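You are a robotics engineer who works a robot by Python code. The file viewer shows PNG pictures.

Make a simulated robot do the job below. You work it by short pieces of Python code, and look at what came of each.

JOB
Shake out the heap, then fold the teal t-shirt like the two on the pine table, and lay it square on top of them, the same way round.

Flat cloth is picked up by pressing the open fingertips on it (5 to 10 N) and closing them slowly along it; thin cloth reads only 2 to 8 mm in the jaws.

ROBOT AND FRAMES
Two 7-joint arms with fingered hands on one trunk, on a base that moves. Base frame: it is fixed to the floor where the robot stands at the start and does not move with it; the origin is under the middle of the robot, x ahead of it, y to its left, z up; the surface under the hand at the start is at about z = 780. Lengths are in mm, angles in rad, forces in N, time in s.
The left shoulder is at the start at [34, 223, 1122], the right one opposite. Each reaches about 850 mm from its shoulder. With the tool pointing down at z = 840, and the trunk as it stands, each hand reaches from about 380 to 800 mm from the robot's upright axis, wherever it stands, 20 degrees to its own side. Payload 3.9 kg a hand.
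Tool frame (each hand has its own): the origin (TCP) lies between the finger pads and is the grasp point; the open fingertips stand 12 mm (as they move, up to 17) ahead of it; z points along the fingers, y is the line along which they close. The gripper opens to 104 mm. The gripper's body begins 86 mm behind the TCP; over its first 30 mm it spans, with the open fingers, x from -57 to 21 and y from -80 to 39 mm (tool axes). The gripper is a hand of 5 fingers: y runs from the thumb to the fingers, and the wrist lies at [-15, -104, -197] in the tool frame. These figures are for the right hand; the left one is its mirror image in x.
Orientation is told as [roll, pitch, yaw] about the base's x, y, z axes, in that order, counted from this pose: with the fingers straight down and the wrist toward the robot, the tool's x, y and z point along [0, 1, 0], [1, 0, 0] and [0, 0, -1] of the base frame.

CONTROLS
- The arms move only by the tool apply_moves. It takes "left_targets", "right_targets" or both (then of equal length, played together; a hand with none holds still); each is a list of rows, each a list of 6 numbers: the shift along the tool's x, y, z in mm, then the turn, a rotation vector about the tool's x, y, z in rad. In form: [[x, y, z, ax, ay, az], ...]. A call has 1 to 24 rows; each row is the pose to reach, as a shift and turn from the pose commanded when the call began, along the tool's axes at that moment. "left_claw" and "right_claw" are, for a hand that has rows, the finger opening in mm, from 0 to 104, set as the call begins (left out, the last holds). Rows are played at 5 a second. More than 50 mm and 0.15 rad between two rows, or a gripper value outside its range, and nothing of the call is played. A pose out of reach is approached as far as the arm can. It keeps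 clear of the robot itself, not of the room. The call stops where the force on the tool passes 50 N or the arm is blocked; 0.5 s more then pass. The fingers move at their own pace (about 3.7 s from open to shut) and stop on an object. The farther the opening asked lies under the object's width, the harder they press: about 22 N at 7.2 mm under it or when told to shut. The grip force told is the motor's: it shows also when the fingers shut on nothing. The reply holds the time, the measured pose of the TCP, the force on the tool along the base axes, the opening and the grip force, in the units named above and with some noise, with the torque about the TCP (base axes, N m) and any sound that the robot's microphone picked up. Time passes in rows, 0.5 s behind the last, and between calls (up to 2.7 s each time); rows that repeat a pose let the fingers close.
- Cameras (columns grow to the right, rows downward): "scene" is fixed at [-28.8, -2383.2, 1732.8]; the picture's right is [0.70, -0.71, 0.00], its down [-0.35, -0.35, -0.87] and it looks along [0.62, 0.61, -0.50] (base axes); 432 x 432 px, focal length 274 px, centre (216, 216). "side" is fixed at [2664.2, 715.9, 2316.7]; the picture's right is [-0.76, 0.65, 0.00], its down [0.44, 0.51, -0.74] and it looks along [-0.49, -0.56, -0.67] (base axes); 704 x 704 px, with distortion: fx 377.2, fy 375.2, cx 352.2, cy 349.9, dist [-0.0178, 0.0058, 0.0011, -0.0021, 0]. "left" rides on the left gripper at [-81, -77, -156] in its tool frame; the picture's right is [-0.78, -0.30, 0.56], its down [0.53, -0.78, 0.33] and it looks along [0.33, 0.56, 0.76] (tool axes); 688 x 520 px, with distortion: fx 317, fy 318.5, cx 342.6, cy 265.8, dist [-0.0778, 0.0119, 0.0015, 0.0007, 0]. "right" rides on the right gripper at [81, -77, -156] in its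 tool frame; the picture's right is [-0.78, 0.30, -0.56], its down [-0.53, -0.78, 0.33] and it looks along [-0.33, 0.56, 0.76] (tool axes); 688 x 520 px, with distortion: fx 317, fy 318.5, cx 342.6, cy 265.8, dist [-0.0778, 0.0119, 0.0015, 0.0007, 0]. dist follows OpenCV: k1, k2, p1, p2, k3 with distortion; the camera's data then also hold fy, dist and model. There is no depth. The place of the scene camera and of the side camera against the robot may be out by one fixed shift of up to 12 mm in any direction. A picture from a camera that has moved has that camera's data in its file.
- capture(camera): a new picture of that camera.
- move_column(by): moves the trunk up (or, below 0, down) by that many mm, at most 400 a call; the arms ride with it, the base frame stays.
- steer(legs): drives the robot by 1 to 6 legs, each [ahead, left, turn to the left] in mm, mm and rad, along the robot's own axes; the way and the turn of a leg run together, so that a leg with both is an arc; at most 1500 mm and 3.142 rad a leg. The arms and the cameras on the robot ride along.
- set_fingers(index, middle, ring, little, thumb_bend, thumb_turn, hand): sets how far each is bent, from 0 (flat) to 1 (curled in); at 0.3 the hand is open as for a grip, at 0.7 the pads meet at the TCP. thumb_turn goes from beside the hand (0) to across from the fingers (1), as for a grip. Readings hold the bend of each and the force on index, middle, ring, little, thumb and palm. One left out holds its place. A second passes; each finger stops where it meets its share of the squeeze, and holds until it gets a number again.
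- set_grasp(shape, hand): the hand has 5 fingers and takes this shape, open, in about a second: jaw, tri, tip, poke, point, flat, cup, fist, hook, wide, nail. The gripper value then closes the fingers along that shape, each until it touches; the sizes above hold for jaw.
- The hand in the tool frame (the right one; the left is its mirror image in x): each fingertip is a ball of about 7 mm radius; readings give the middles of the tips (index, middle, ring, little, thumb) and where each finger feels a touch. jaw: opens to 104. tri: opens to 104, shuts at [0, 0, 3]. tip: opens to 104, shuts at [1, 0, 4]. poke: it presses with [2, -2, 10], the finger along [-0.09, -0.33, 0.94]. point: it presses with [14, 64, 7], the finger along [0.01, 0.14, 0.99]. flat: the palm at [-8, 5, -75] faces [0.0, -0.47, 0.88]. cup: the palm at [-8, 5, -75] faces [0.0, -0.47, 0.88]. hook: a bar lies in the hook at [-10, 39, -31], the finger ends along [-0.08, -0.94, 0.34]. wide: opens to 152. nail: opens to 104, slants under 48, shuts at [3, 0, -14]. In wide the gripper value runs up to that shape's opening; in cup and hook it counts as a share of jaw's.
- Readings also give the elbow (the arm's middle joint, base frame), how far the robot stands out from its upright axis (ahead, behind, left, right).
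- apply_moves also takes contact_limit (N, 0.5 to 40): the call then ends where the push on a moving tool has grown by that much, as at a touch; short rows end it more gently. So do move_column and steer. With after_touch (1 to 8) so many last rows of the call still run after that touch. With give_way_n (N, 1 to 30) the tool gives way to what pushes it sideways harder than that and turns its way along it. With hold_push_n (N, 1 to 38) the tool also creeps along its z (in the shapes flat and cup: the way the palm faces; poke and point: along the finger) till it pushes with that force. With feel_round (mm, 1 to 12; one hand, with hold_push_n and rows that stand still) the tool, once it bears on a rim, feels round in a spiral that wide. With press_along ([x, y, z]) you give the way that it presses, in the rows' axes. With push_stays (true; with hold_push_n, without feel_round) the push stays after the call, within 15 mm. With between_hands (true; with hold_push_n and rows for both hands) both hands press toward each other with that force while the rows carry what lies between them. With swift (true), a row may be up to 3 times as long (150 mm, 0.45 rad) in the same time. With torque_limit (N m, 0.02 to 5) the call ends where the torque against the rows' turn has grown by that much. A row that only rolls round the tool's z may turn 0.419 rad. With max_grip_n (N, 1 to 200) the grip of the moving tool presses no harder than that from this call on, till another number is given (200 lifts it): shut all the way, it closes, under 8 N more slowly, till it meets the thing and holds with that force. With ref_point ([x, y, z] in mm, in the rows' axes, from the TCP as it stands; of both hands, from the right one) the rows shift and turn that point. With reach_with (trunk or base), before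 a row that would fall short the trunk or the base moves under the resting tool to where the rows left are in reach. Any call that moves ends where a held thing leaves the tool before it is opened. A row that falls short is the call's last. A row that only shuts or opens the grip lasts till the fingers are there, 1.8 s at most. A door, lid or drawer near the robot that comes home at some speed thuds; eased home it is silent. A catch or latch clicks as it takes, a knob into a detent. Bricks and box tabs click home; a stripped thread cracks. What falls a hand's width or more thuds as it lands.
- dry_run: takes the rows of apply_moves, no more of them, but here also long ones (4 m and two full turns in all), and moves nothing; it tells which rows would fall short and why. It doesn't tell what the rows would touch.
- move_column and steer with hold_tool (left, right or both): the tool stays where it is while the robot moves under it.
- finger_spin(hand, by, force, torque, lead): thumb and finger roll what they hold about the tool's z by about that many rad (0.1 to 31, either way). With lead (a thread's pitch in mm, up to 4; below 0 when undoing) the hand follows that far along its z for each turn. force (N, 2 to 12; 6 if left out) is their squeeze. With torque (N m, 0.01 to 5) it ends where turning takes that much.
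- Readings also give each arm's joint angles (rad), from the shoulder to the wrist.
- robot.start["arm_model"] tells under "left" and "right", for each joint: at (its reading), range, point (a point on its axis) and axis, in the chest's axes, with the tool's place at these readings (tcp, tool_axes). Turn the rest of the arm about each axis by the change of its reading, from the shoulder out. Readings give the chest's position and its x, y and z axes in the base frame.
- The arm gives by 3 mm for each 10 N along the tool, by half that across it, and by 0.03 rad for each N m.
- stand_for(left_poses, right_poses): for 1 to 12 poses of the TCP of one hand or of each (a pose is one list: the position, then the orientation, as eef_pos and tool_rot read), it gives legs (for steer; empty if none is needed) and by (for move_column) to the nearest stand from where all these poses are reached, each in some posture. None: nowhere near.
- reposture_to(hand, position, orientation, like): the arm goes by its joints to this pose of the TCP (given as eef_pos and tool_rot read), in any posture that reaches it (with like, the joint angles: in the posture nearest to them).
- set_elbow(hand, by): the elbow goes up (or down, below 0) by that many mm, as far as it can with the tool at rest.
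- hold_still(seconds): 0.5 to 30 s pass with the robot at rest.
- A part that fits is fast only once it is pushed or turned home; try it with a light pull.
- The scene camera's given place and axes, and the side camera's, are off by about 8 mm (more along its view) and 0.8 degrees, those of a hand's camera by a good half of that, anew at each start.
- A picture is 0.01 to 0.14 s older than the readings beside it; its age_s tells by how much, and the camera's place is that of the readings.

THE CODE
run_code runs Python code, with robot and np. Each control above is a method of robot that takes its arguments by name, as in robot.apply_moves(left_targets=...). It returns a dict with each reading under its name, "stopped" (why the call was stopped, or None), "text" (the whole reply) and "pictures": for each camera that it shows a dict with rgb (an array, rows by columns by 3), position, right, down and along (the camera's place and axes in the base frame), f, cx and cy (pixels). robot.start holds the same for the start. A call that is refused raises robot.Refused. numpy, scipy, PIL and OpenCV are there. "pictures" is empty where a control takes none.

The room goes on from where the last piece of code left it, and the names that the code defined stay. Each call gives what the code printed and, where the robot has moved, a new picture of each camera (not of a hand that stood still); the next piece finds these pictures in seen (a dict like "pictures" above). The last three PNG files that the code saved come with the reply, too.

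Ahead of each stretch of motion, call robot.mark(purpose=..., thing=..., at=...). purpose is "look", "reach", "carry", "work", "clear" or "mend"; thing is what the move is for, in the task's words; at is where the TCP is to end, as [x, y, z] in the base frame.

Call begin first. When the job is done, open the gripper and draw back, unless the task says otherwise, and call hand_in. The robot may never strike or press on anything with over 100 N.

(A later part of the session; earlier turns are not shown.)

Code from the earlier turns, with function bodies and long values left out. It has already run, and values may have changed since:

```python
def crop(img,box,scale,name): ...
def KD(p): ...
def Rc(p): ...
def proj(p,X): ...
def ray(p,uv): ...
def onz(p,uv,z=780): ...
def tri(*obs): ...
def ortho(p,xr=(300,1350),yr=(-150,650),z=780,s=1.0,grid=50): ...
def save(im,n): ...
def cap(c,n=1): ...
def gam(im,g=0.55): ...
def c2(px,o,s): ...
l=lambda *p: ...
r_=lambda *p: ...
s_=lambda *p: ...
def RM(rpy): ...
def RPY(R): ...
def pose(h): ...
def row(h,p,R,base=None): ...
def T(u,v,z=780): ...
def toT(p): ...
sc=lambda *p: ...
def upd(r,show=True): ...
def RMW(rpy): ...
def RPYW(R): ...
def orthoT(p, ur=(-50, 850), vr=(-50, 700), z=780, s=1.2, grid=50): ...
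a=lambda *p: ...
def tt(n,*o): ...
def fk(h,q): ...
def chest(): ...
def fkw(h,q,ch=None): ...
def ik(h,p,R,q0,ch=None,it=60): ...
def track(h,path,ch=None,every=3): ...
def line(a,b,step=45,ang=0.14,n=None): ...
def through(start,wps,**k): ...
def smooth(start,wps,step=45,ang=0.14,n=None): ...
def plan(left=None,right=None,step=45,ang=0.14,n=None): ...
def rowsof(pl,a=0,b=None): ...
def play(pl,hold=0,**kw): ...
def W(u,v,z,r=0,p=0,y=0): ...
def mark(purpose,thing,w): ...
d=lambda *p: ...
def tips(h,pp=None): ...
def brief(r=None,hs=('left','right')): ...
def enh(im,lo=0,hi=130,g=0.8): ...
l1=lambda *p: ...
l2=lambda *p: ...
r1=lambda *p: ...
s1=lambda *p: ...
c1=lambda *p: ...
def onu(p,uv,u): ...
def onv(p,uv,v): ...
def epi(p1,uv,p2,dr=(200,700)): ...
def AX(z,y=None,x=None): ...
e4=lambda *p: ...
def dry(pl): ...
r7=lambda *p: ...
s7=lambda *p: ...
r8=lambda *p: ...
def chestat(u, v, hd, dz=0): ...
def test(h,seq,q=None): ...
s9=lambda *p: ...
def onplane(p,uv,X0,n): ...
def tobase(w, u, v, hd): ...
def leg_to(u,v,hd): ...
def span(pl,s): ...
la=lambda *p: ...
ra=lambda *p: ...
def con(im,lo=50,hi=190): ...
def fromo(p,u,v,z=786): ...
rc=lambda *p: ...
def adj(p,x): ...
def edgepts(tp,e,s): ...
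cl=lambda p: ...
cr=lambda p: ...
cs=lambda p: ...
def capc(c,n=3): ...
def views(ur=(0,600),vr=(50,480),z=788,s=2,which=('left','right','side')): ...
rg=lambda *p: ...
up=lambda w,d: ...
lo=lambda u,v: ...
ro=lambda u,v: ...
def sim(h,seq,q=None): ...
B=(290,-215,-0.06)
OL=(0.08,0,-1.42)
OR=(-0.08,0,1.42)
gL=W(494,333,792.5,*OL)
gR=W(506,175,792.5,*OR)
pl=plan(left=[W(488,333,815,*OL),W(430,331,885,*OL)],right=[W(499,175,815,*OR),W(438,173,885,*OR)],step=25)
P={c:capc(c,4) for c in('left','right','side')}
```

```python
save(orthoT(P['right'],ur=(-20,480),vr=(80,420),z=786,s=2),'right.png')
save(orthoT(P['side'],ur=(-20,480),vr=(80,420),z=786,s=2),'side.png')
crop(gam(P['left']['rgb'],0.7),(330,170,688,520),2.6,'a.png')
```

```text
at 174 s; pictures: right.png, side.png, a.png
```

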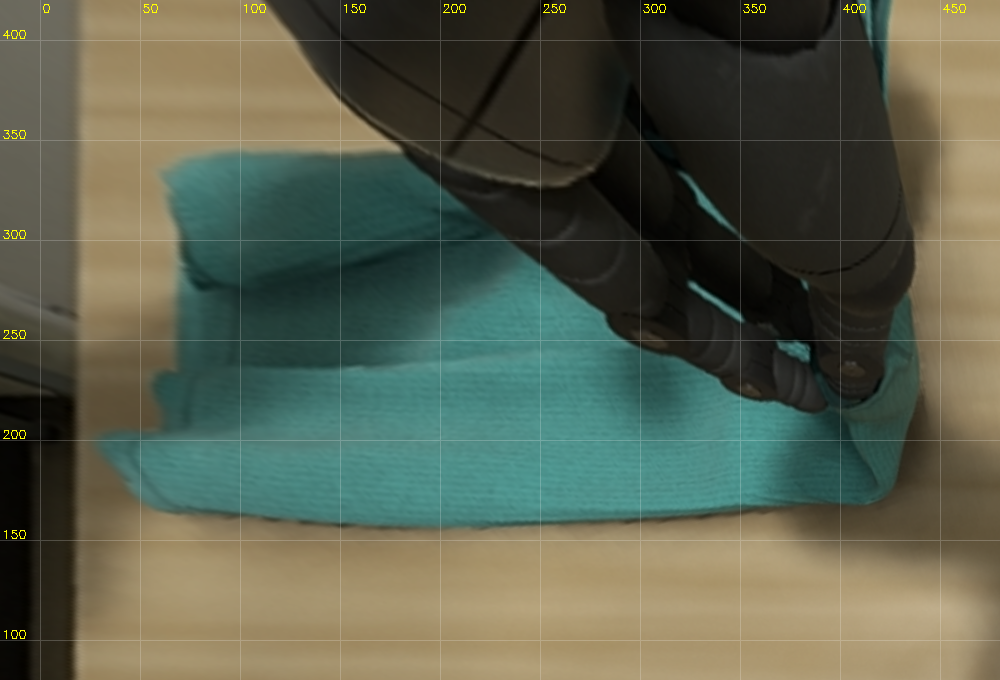

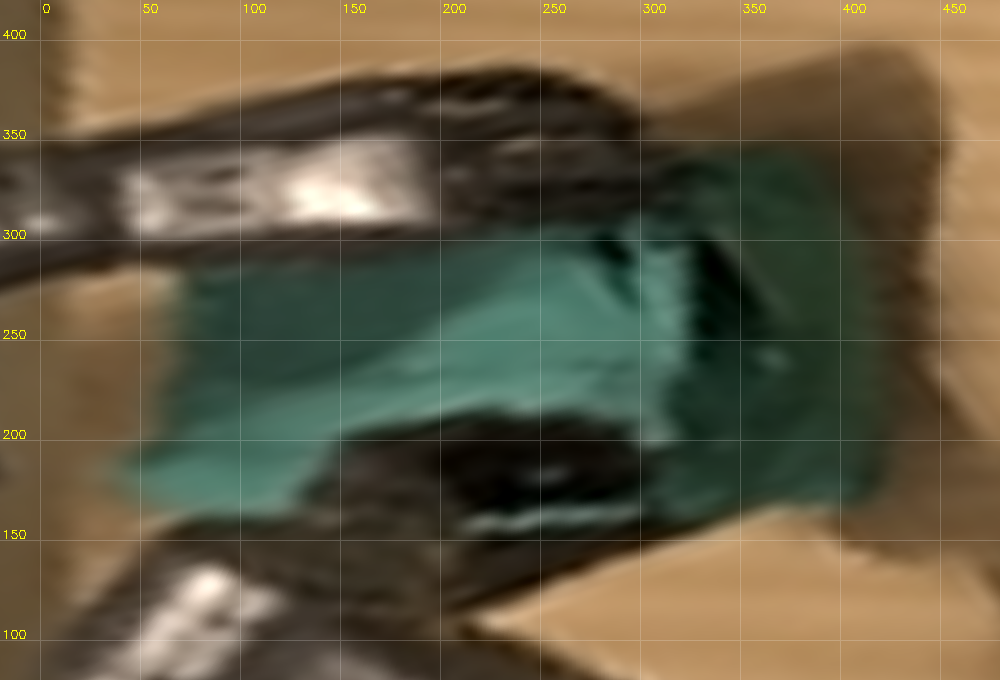

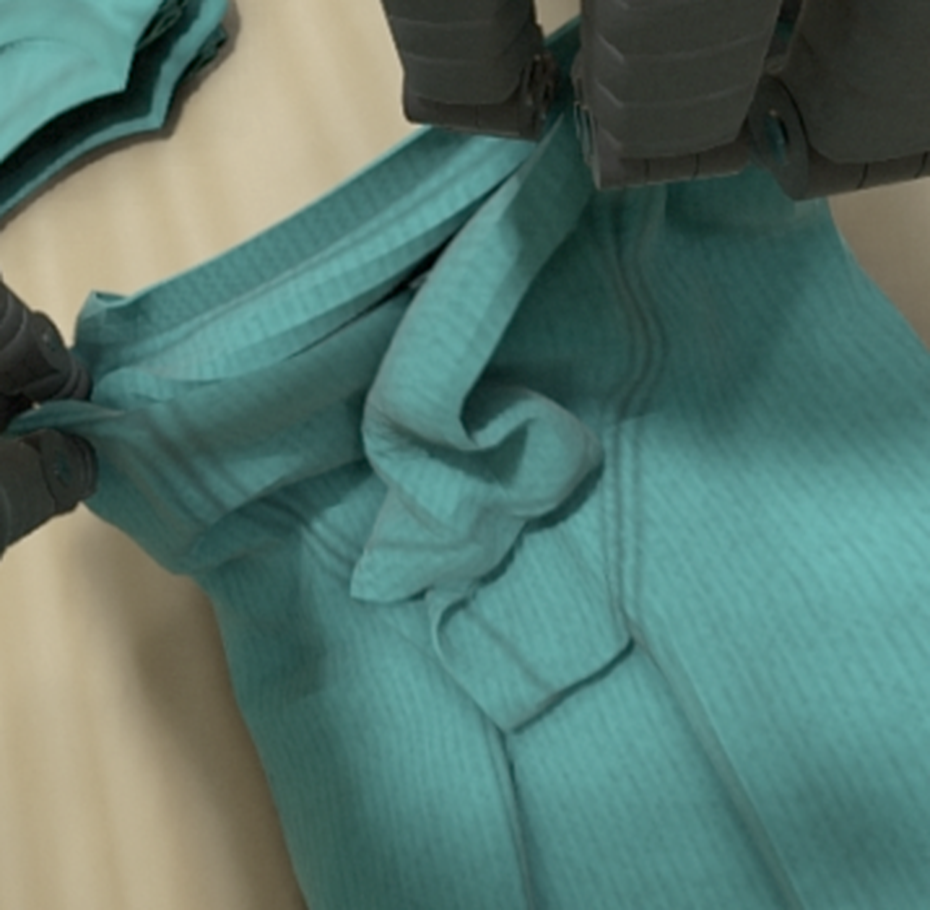

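```python
mark('work','teal t-shirt: half fold',W(100,327,855))
pl=plan(left=[W(360,330,930,*OL),W(280,329,945,*OL),W(180,328,915,*OL),W(100,327,858,*OL)],
        right=[W(366,172,930,*OR),W(284,171,945,*OR),W(181,170,915,*OR),W(99,170,858,*OR)],step=28)
if dry(pl): play(pl)
P=views((-20,380),(80,420),795,2.4,('left','right'))
save(np.hstack([P['left']['rgb'],P['right']['rgb']]),'raw.png')
```

```text
14 rows: ['every row is in reach']
t 178.1 base [ 291.7 -214.3] -0.055 chest [ 288.2 -218.9 1125.3]
left [ 99.3 327.3 858. ] [ 0.08  0.   -1.42] F [0.5, -0.2, -0.3] w 0.0 22.0 [0.0, 0.0, 0.0, 0.0, 0.0, 0.0] elb [-164.   53. 1060.] q [ 1.34  0.91 -1.3   1.51  1.82 -1.09 -0.92]
right [ 98.3 168.6 858.2] [-0.08 -0.    1.43] F [-0.3, 0.4, 0.2] w 0.0 21.2 [0.1, 0.0, 0.0, 0.1, 0.0, 0.0] elb [ 502.  115. 1014.] q [ 1.3  -0.04 -1.42  1.59  1.09 -1.09  0.08]
at 178 s; pictures: scene, right, left, side, left.png, right.png, raw.png
```

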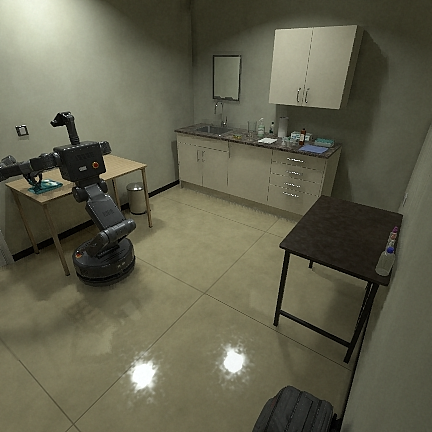

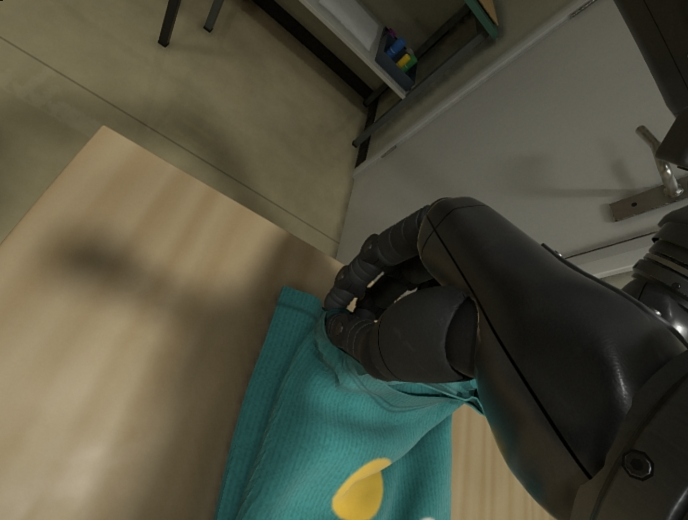

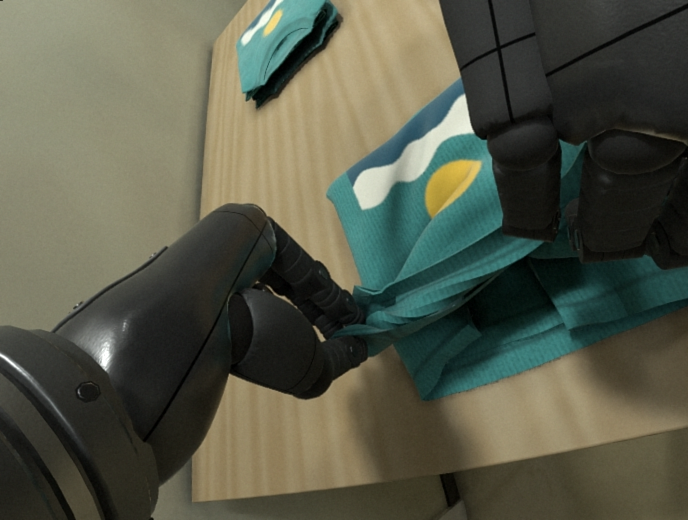

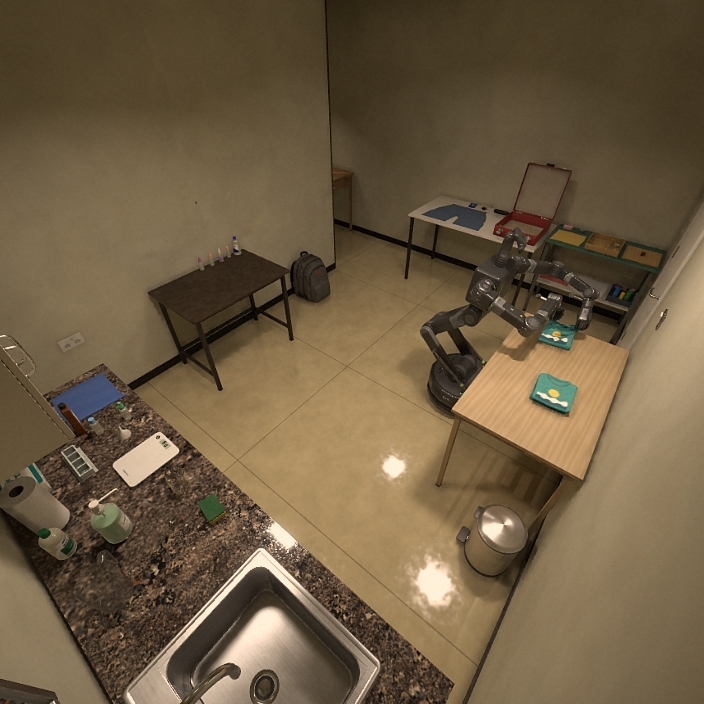

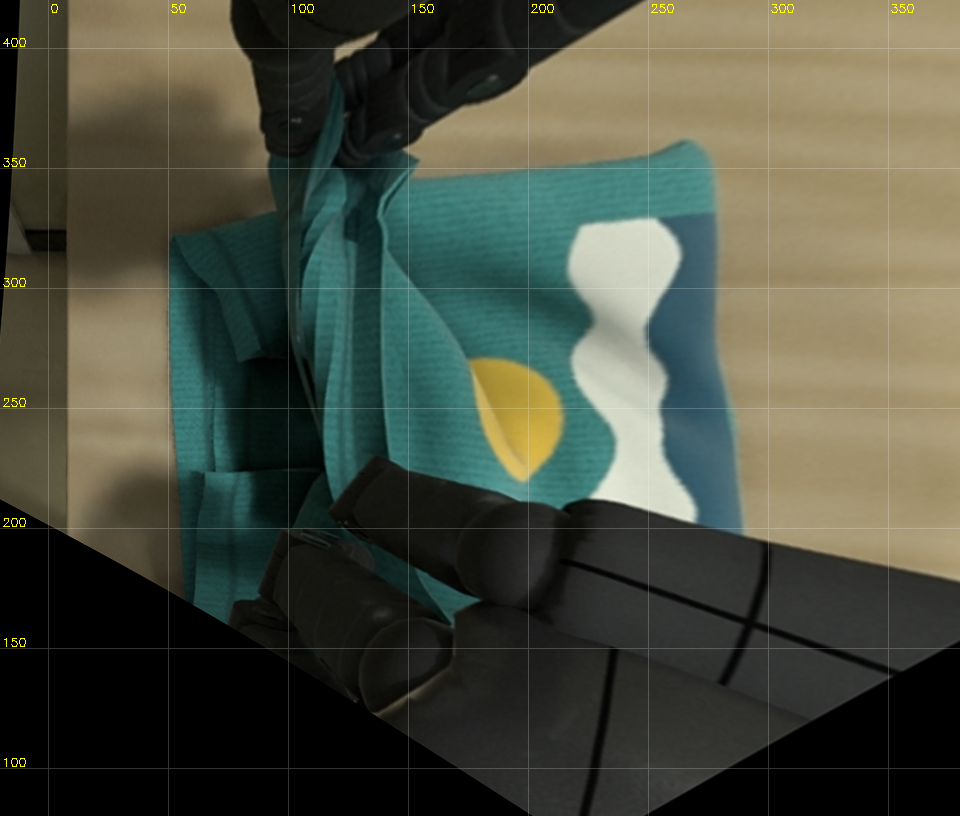

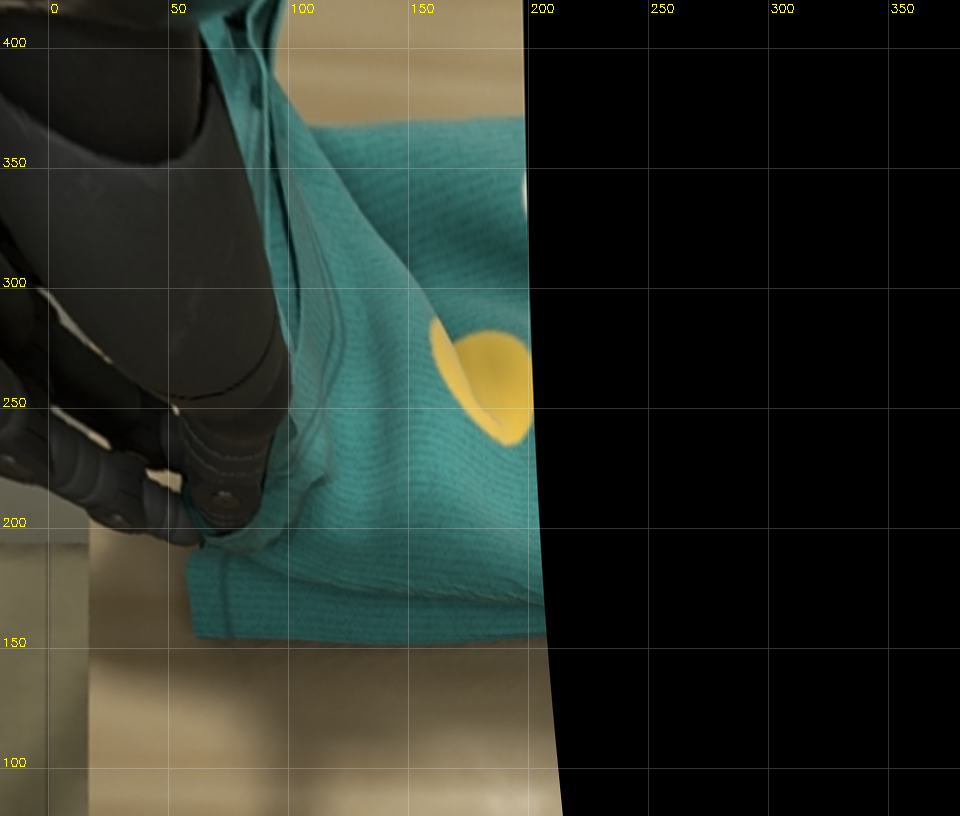

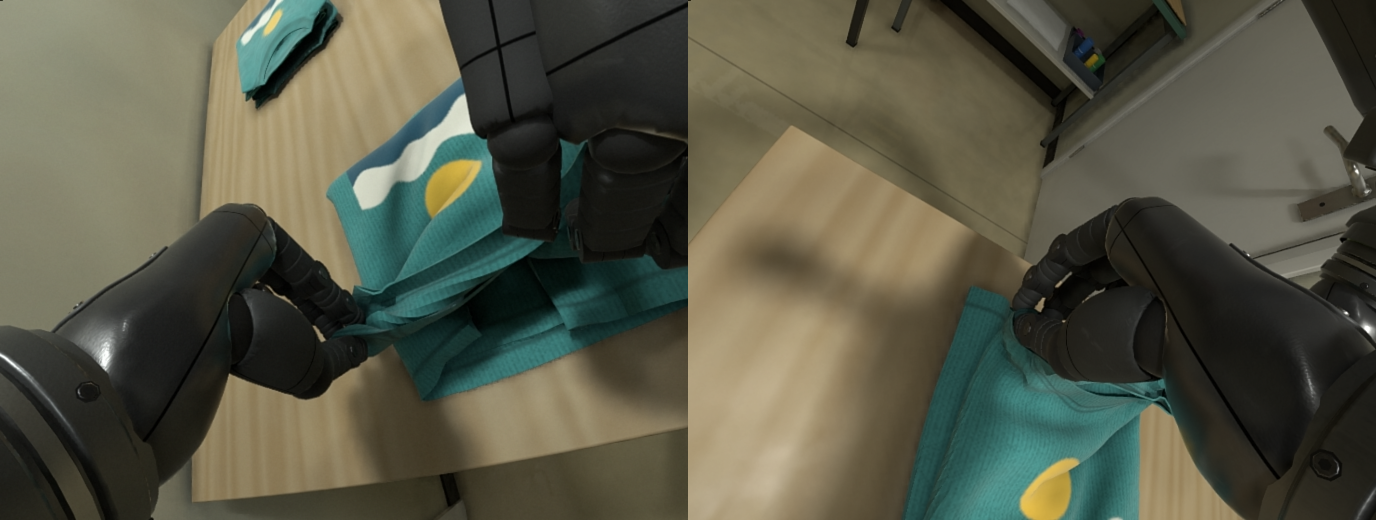

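```python
eL=W(66,321,806,*OL);eR=W(70,165,808,*OR)
mark('work','teal t-shirt: half fold',eL)
pl=plan(left=[W(74,323,828,*OL),eL],right=[W(77,166,829,*OR),eR],step=16)
if dry(pl):
    play(pl)
    play({'left':[eL]*5,'right':[eR]*5},left_claw=38,right_claw=38)
P=views((-20,380),(80,420),797,2.4,('left','right'))
save(np.hstack([P['left']['rgb'],P['right']['rgb']]),'raw.png')
```

```text
4 rows: ['every row is in reach']
t 179.6 base [ 291.7 -214.3] -0.055 chest [ 287.9 -219.  1124.8]
left [ 66.3 320.7 807.3] [ 0.08  0.   -1.42] F [0.9, 0.0, 1.2] w 0.0 22.0 [0.0, 0.0, 0.0, 0.0, 0.0, 0.0] elb [-174.   36. 1042.] q [ 1.23  0.95 -1.29  1.46  1.84 -1.03 -1.07]
right [ 70.8 164.9 808.7] [-0.08  0.    1.42] F [-0.3, 0.6, 1.3] w 0.0 21.8 [0.0, 0.0, 0.1, 0.0, 0.1, 0.0] elb [ 476.  110. 1004.] q [ 1.28 -0.11 -1.53  1.47  1.04 -0.98  0.11]
t 181.1 base [ 291.6 -214.3] -0.055 chest [ 287.7 -218.9 1124.8]
left [ 66.1 320.8 805. ] [ 0.08 -0.   -1.42] F [0.2, -0.2, 0.8] w 41.0 0.0 [0.0, 0.1, 0.0, 0.0, 0.0, 0.0] elb [-174.   36. 1041.] q [ 1.22  0.95 -1.29  1.46  1.85 -1.03 -1.07]
right [ 70.  164.8 807.5] [-0.08 -0.    1.43] F [-0.4, 0.4, 0.4] w 37.8 0.1 [0.0, 0.0, 0.1, 0.0, 0.0, 0.0] elb [ 477.  109. 1003.] q [ 1.27 -0.11 -1.53  1.46  1.05 -0.97  0.09]
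at 181 s; pictures: scene, right, left, side, left.png, right.png, raw.png
```

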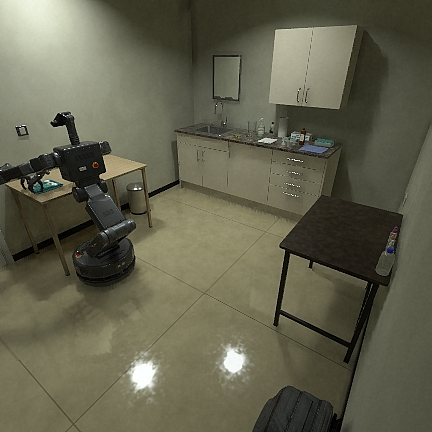

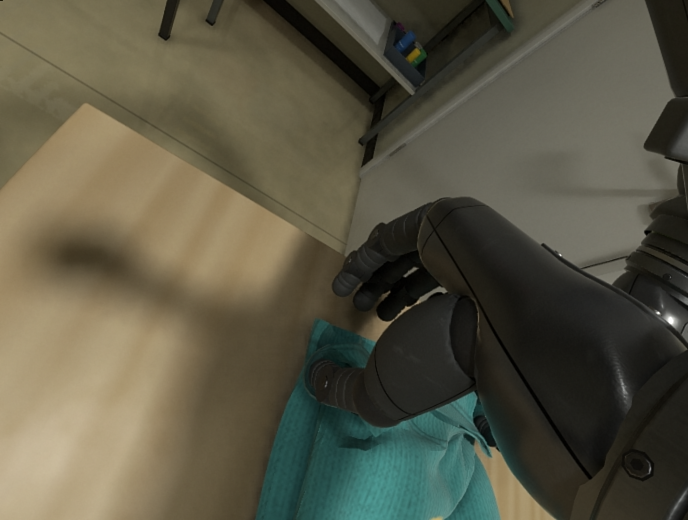

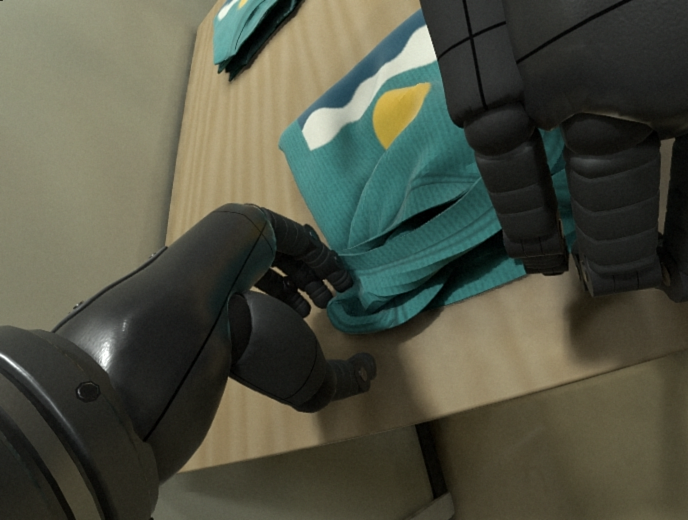

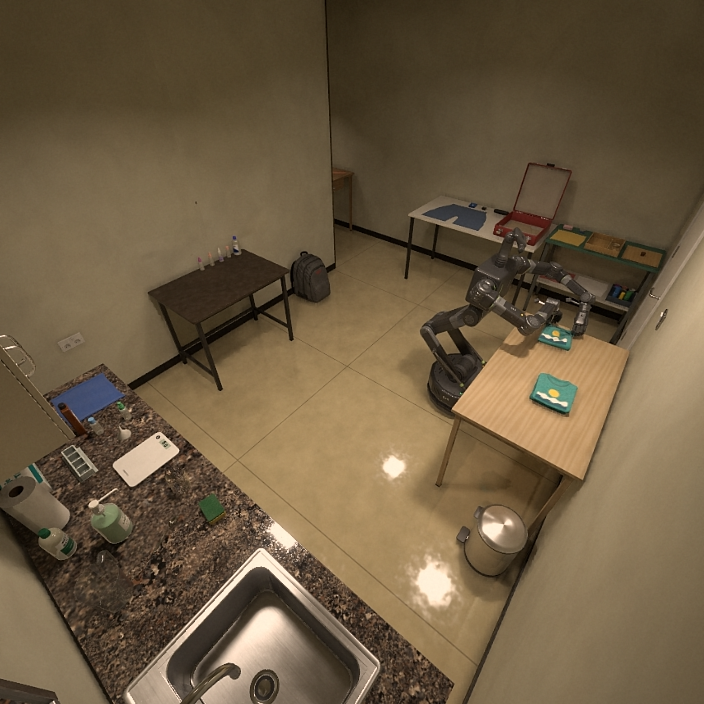

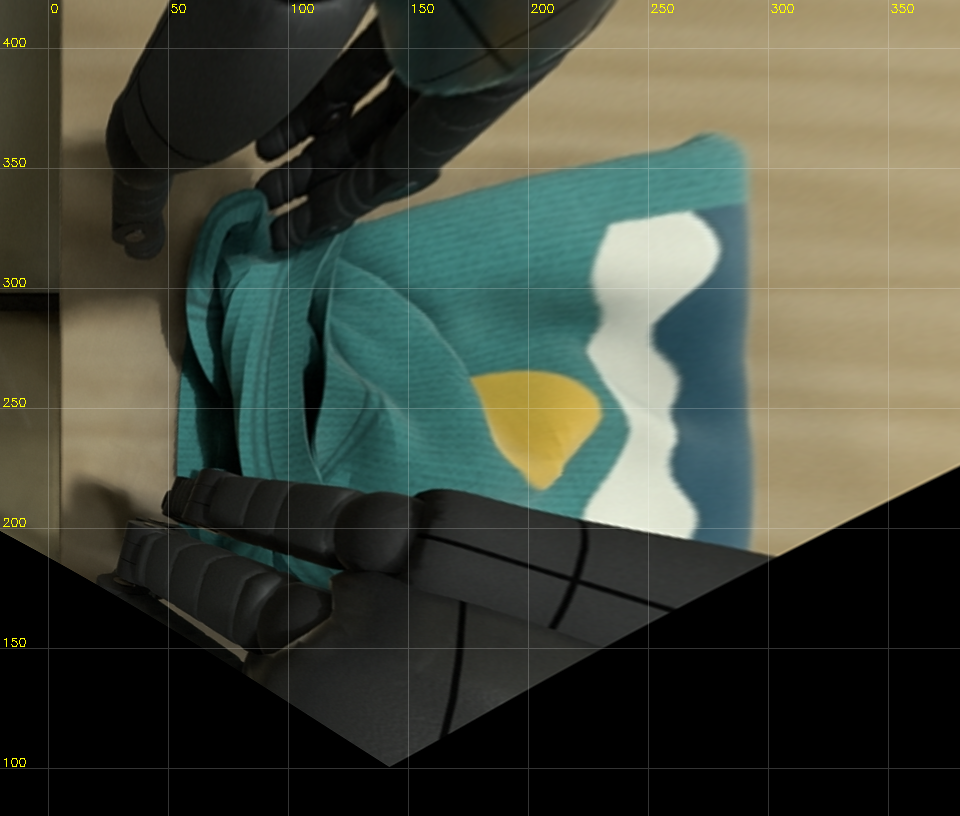

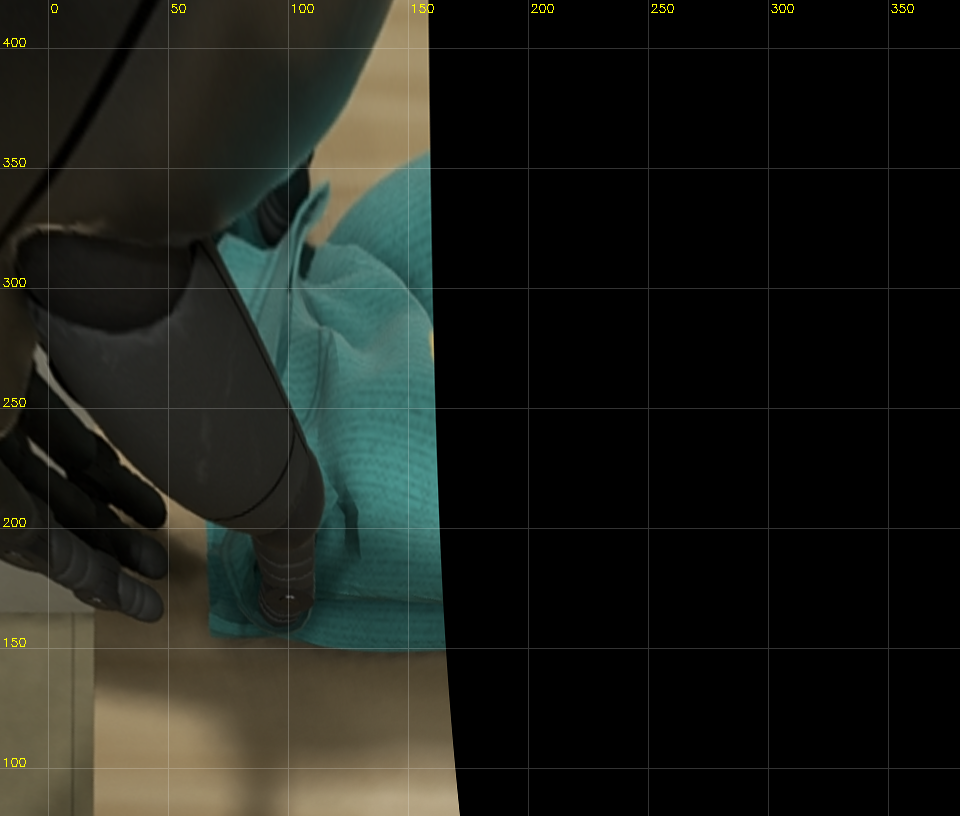

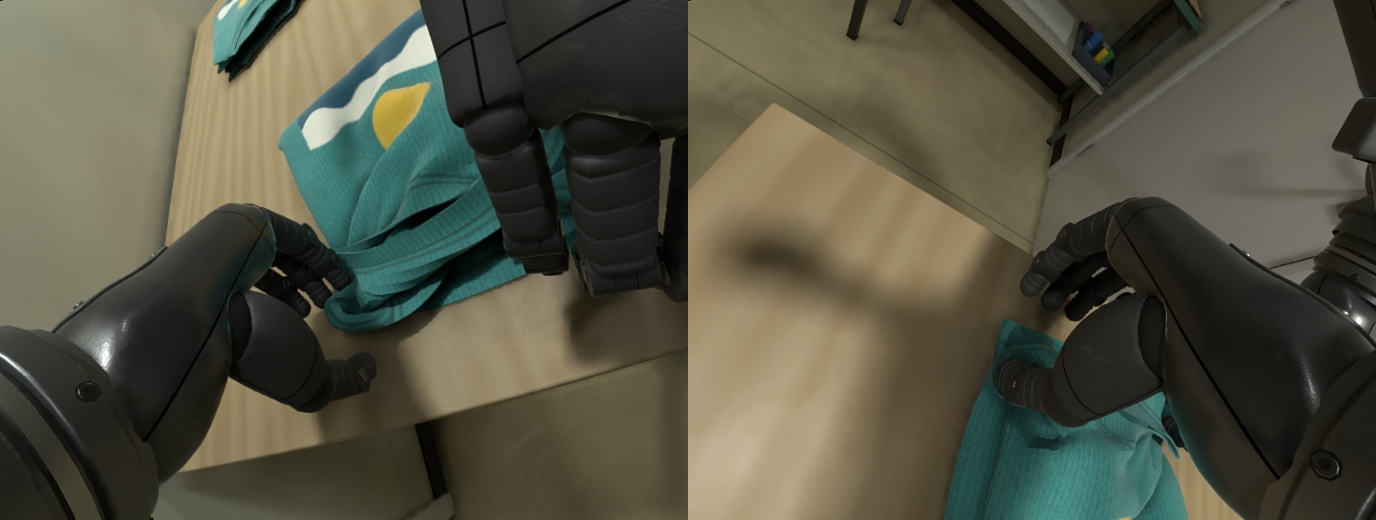

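```python
mark('clear','teal t-shirt',W(62,323,868))
pl=plan(left=[W(64,323,830,*OL),W(62,323,868,*OL)],right=[W(69,164,830,*OR),W(72,163,868,*OR)],step=22)
if dry(pl): play(pl)
P=views((-20,380),(80,420),800,2.4,('left','right','side'))
```

```text
3 rows: ['every row is in reach']
t 182.7 base [ 291.7 -214.3] -0.055 chest [ 287.9 -218.8 1124.7]
left [ 61.5 323.  867.9] [ 0.08 -0.   -1.42] F [0.2, 0.3, -0.6] w 38.9 0.0 [0.0, 0.1, 0.1, 0.0, 0.0, 0.0] elb [-180.   36. 1063.] q [ 1.32  0.98 -1.25  1.5   1.86 -1.14 -1.  ]
right [ 72.1 163.3 868.1] [-0.08 -0.    1.42] F [-0.3, 0.5, 0.1] w 37.8 0.1 [0.0, 0.0, 0.1, 0.0, 0.0, 0.1] elb [ 480.  124. 1049.] q [ 1.42 -0.1  -1.51  1.54  1.15 -1.01  0.17]
at 183 s; pictures: scene, right, left, side, left.png, right.png, side.png
```

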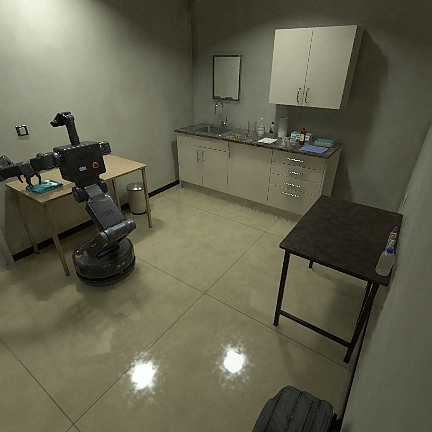

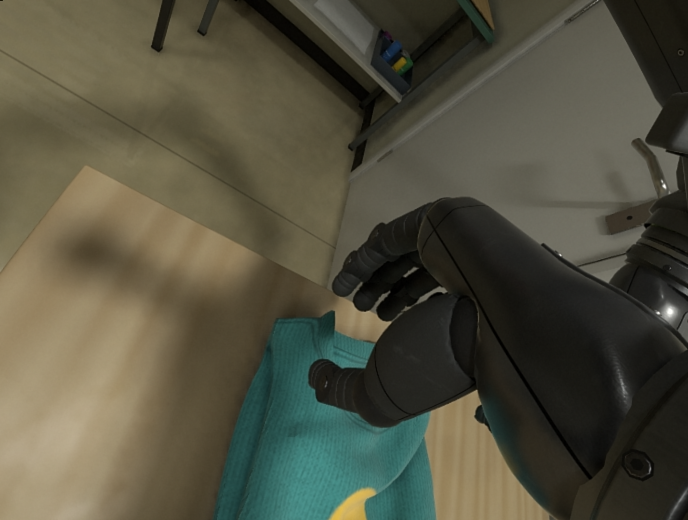

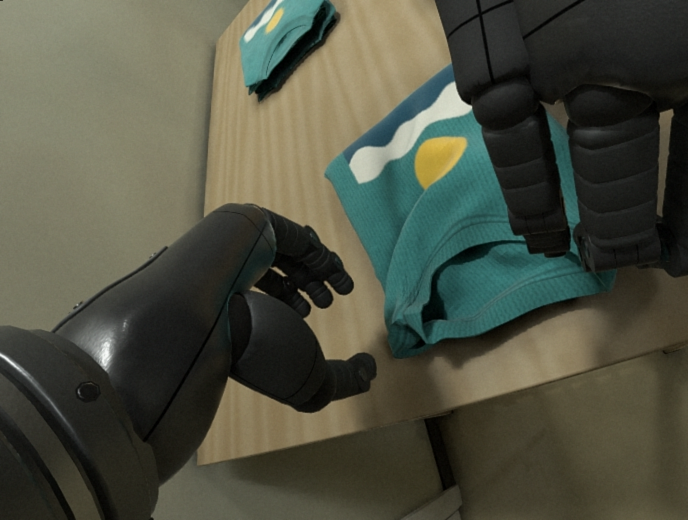

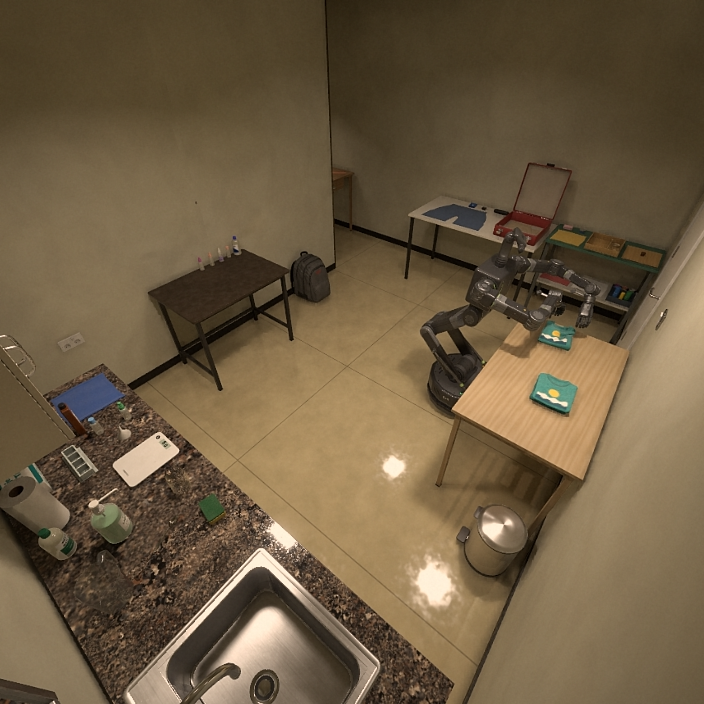

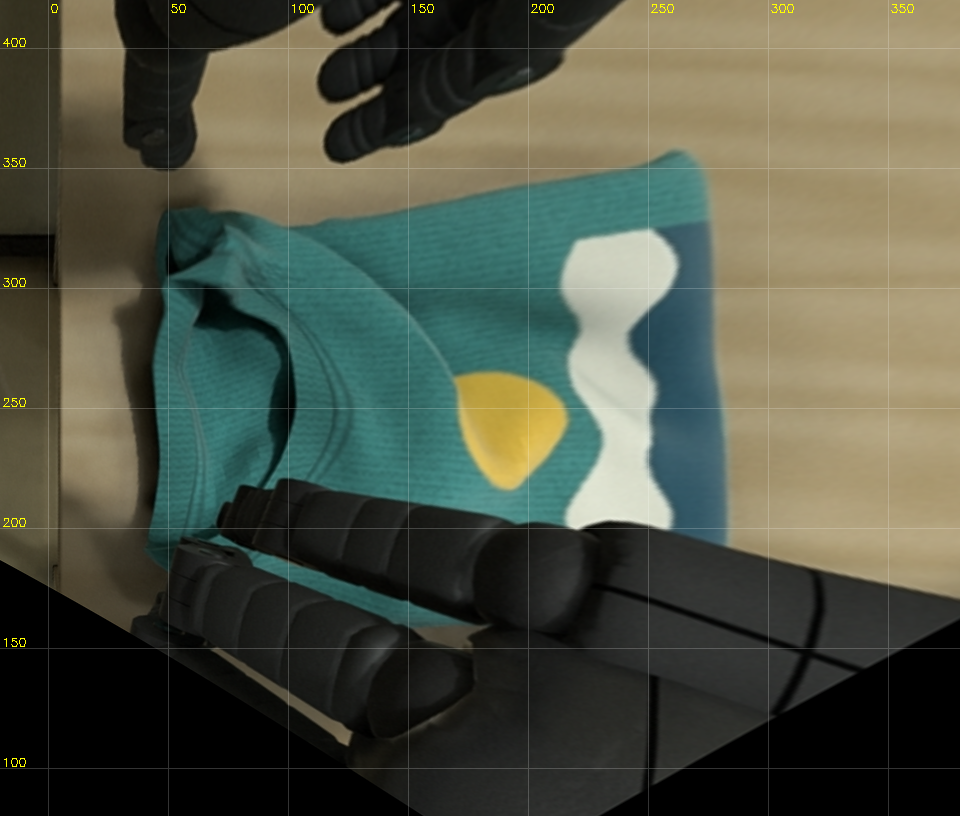

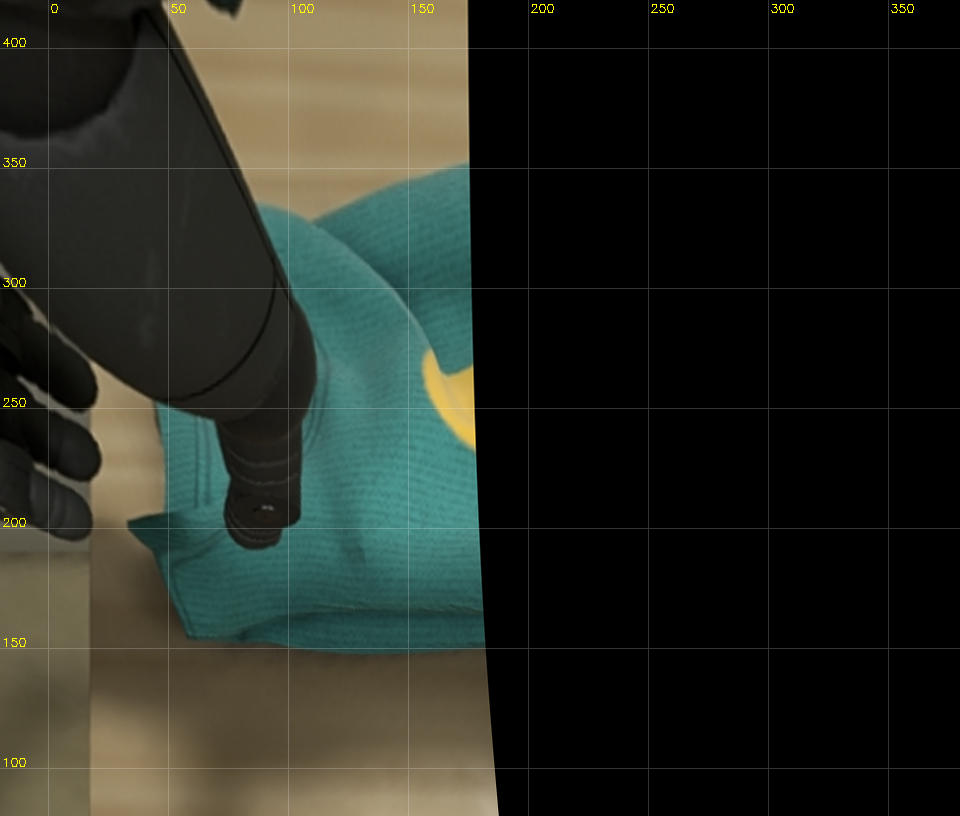

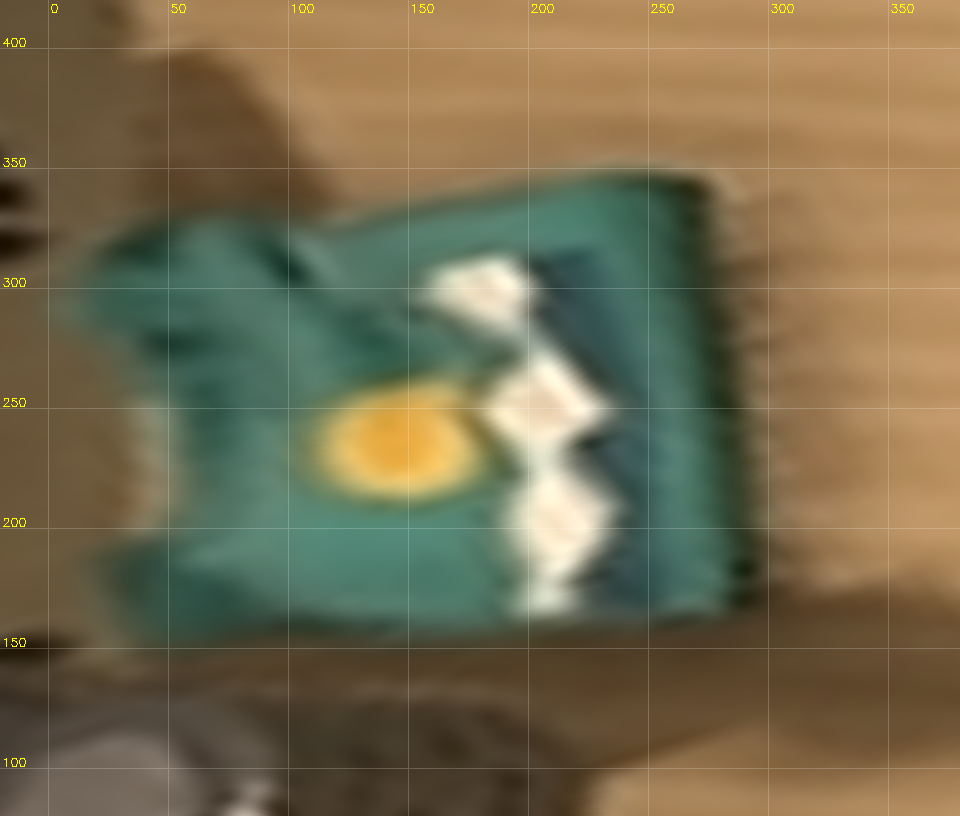

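```python
crop(gam(P['left']['rgb'],0.7),(290,50,688,420),2.5,'a.png')
crop(gam(P['right']['rgb'],0.7),(200,270,520,520),3,'b.png')
crop(gam(P['side']['rgb'],0.7),(515,300,605,420),8,'c.png')
```

```text
at 183 s; pictures: a.png, b.png, c.png
```

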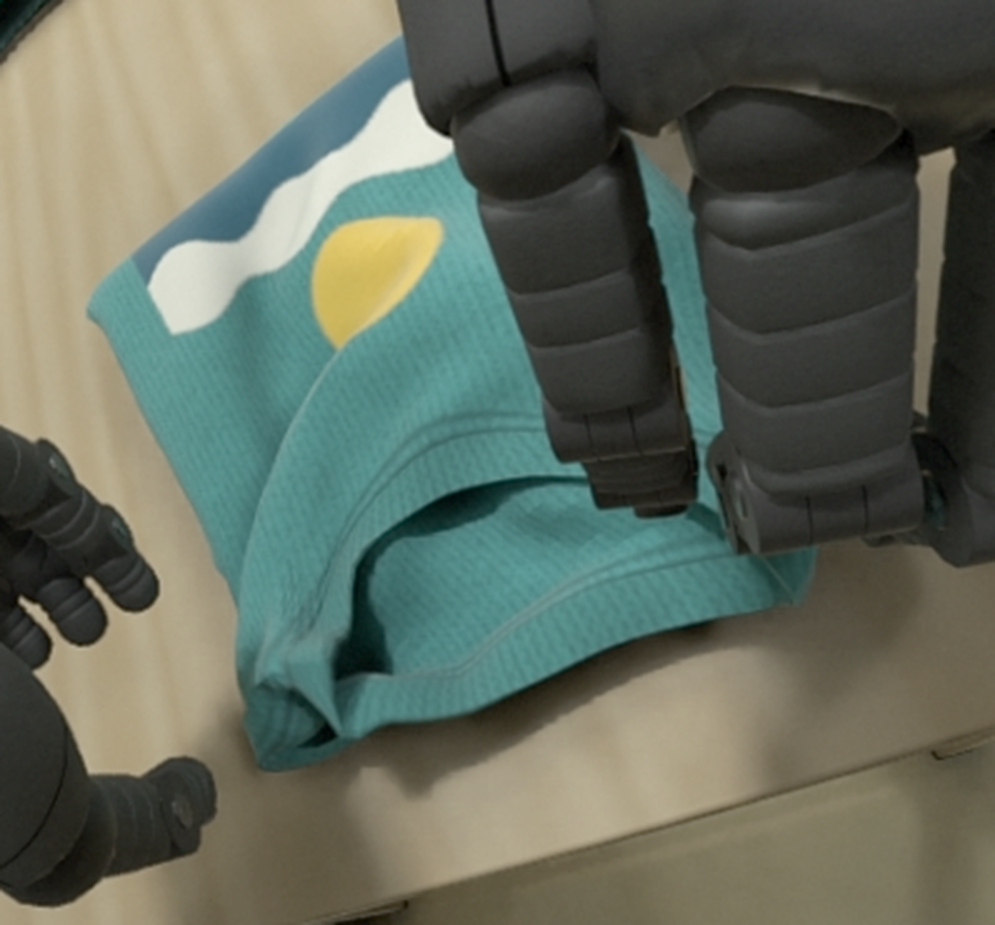

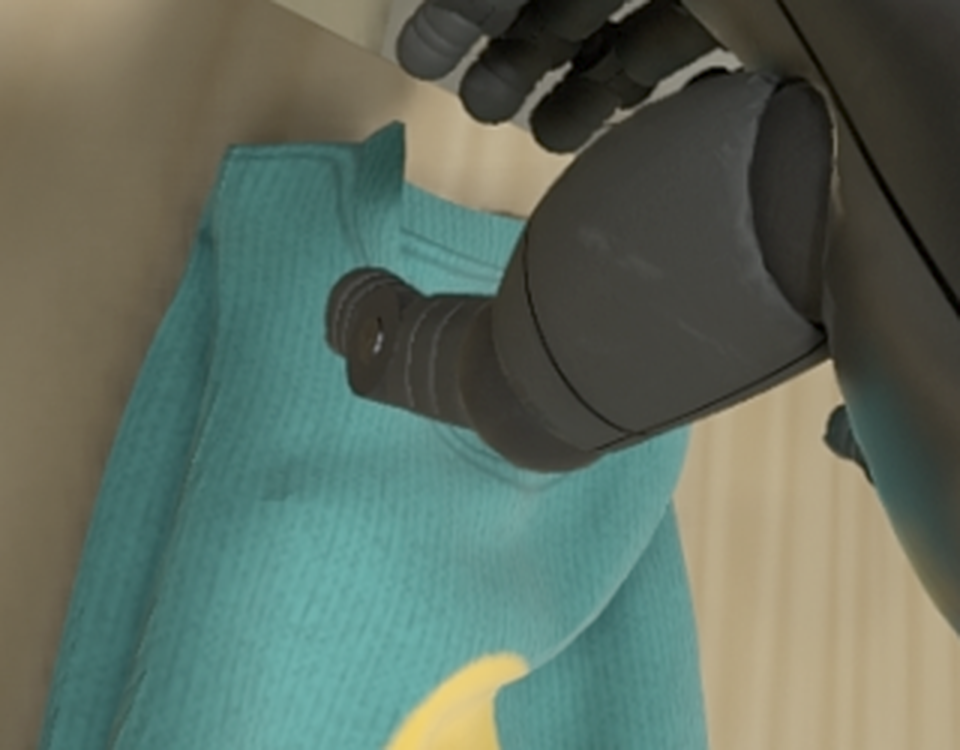

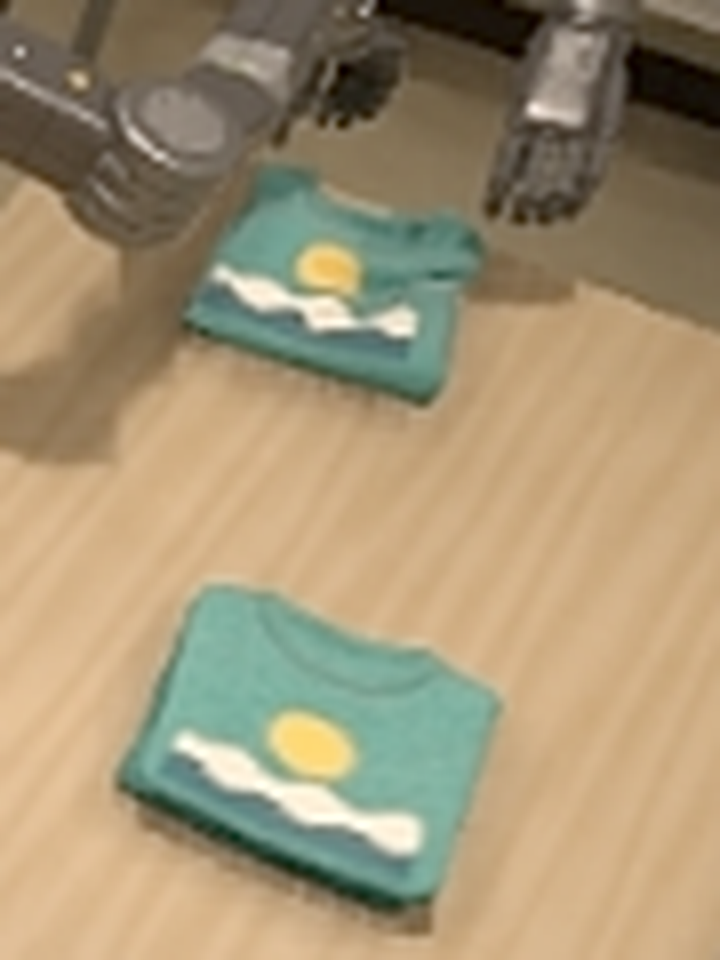

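```python
pl_,pr_,ps_=P['left'],P['right'],P['side']
for c in P: print(c,toT(np.array(P[c]['position'])))
F=lambda p,u,v:(p,fromo(p,u,v,800))
tt('ridge/sun',F(pl_,170,263),F(pr_,158,275))
tt('sun',F(pl_,191,241),F(ps_,146,235))
tt('near neck',F(pl_,42,191),F(pr_,33,202))
tt('near neck s',F(pl_,42,191),F(ps_,20,190))
tt('far neck',F(pl_,48,300),F(ps_,3,292))
tt('far white',F(pl_,220,320),F(ps_,165,310))
tt('far white2',F(pl_,250,324),F(ps_,193,313))
tt('notch',F(pl_,108,327),F(pr_,110,328))
sc=capc('scene',8)
crop(gam(sc['rgb'],0.7),(15,170,85,205),14,'b.png')
print([np.round(proj(sc,T(*x)),1) for x in((57,154,781),(57,154,821),(290,160,781),(290,160,821),(50,333,781),(50,333,821),(170,245,820))])
```

```text
left [  -2.8  221.5 1018.6]
right [ 130.9   66.1 1010.1]
side [2403.3  378.  2308.7]
ridge/sun [156.3 259.5 816.3] [0.7, 0.7]
sun [174.2 238.  819. ] [1.3, 1.3]
near neck [ 39.3 193.  813.7] [0.1, 0.1]
near neck s [ 39.5 192.1 812.3] [0.6, 0.6]
far neck [ 42.3 292.4 824.2] [1.1, 1.1]
far white [197.7 310.5 821.9] [0.4, 0.4]
far white2 [224.9 313.9 821.7] [0.1, 0.1]
notch [109.4 328.2 798.9] [0.9, 0.9]
[array([ 36.2, 194.5]), array([ 34.6, 190. ]), array([ 63.4, 185. ]), array([ 62.1, 180.7]), array([ 24.7, 189.7]), array([ 23. , 185.3]), array([ 43.1, 183.1])]
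at 183 s; pictures: b.png
```

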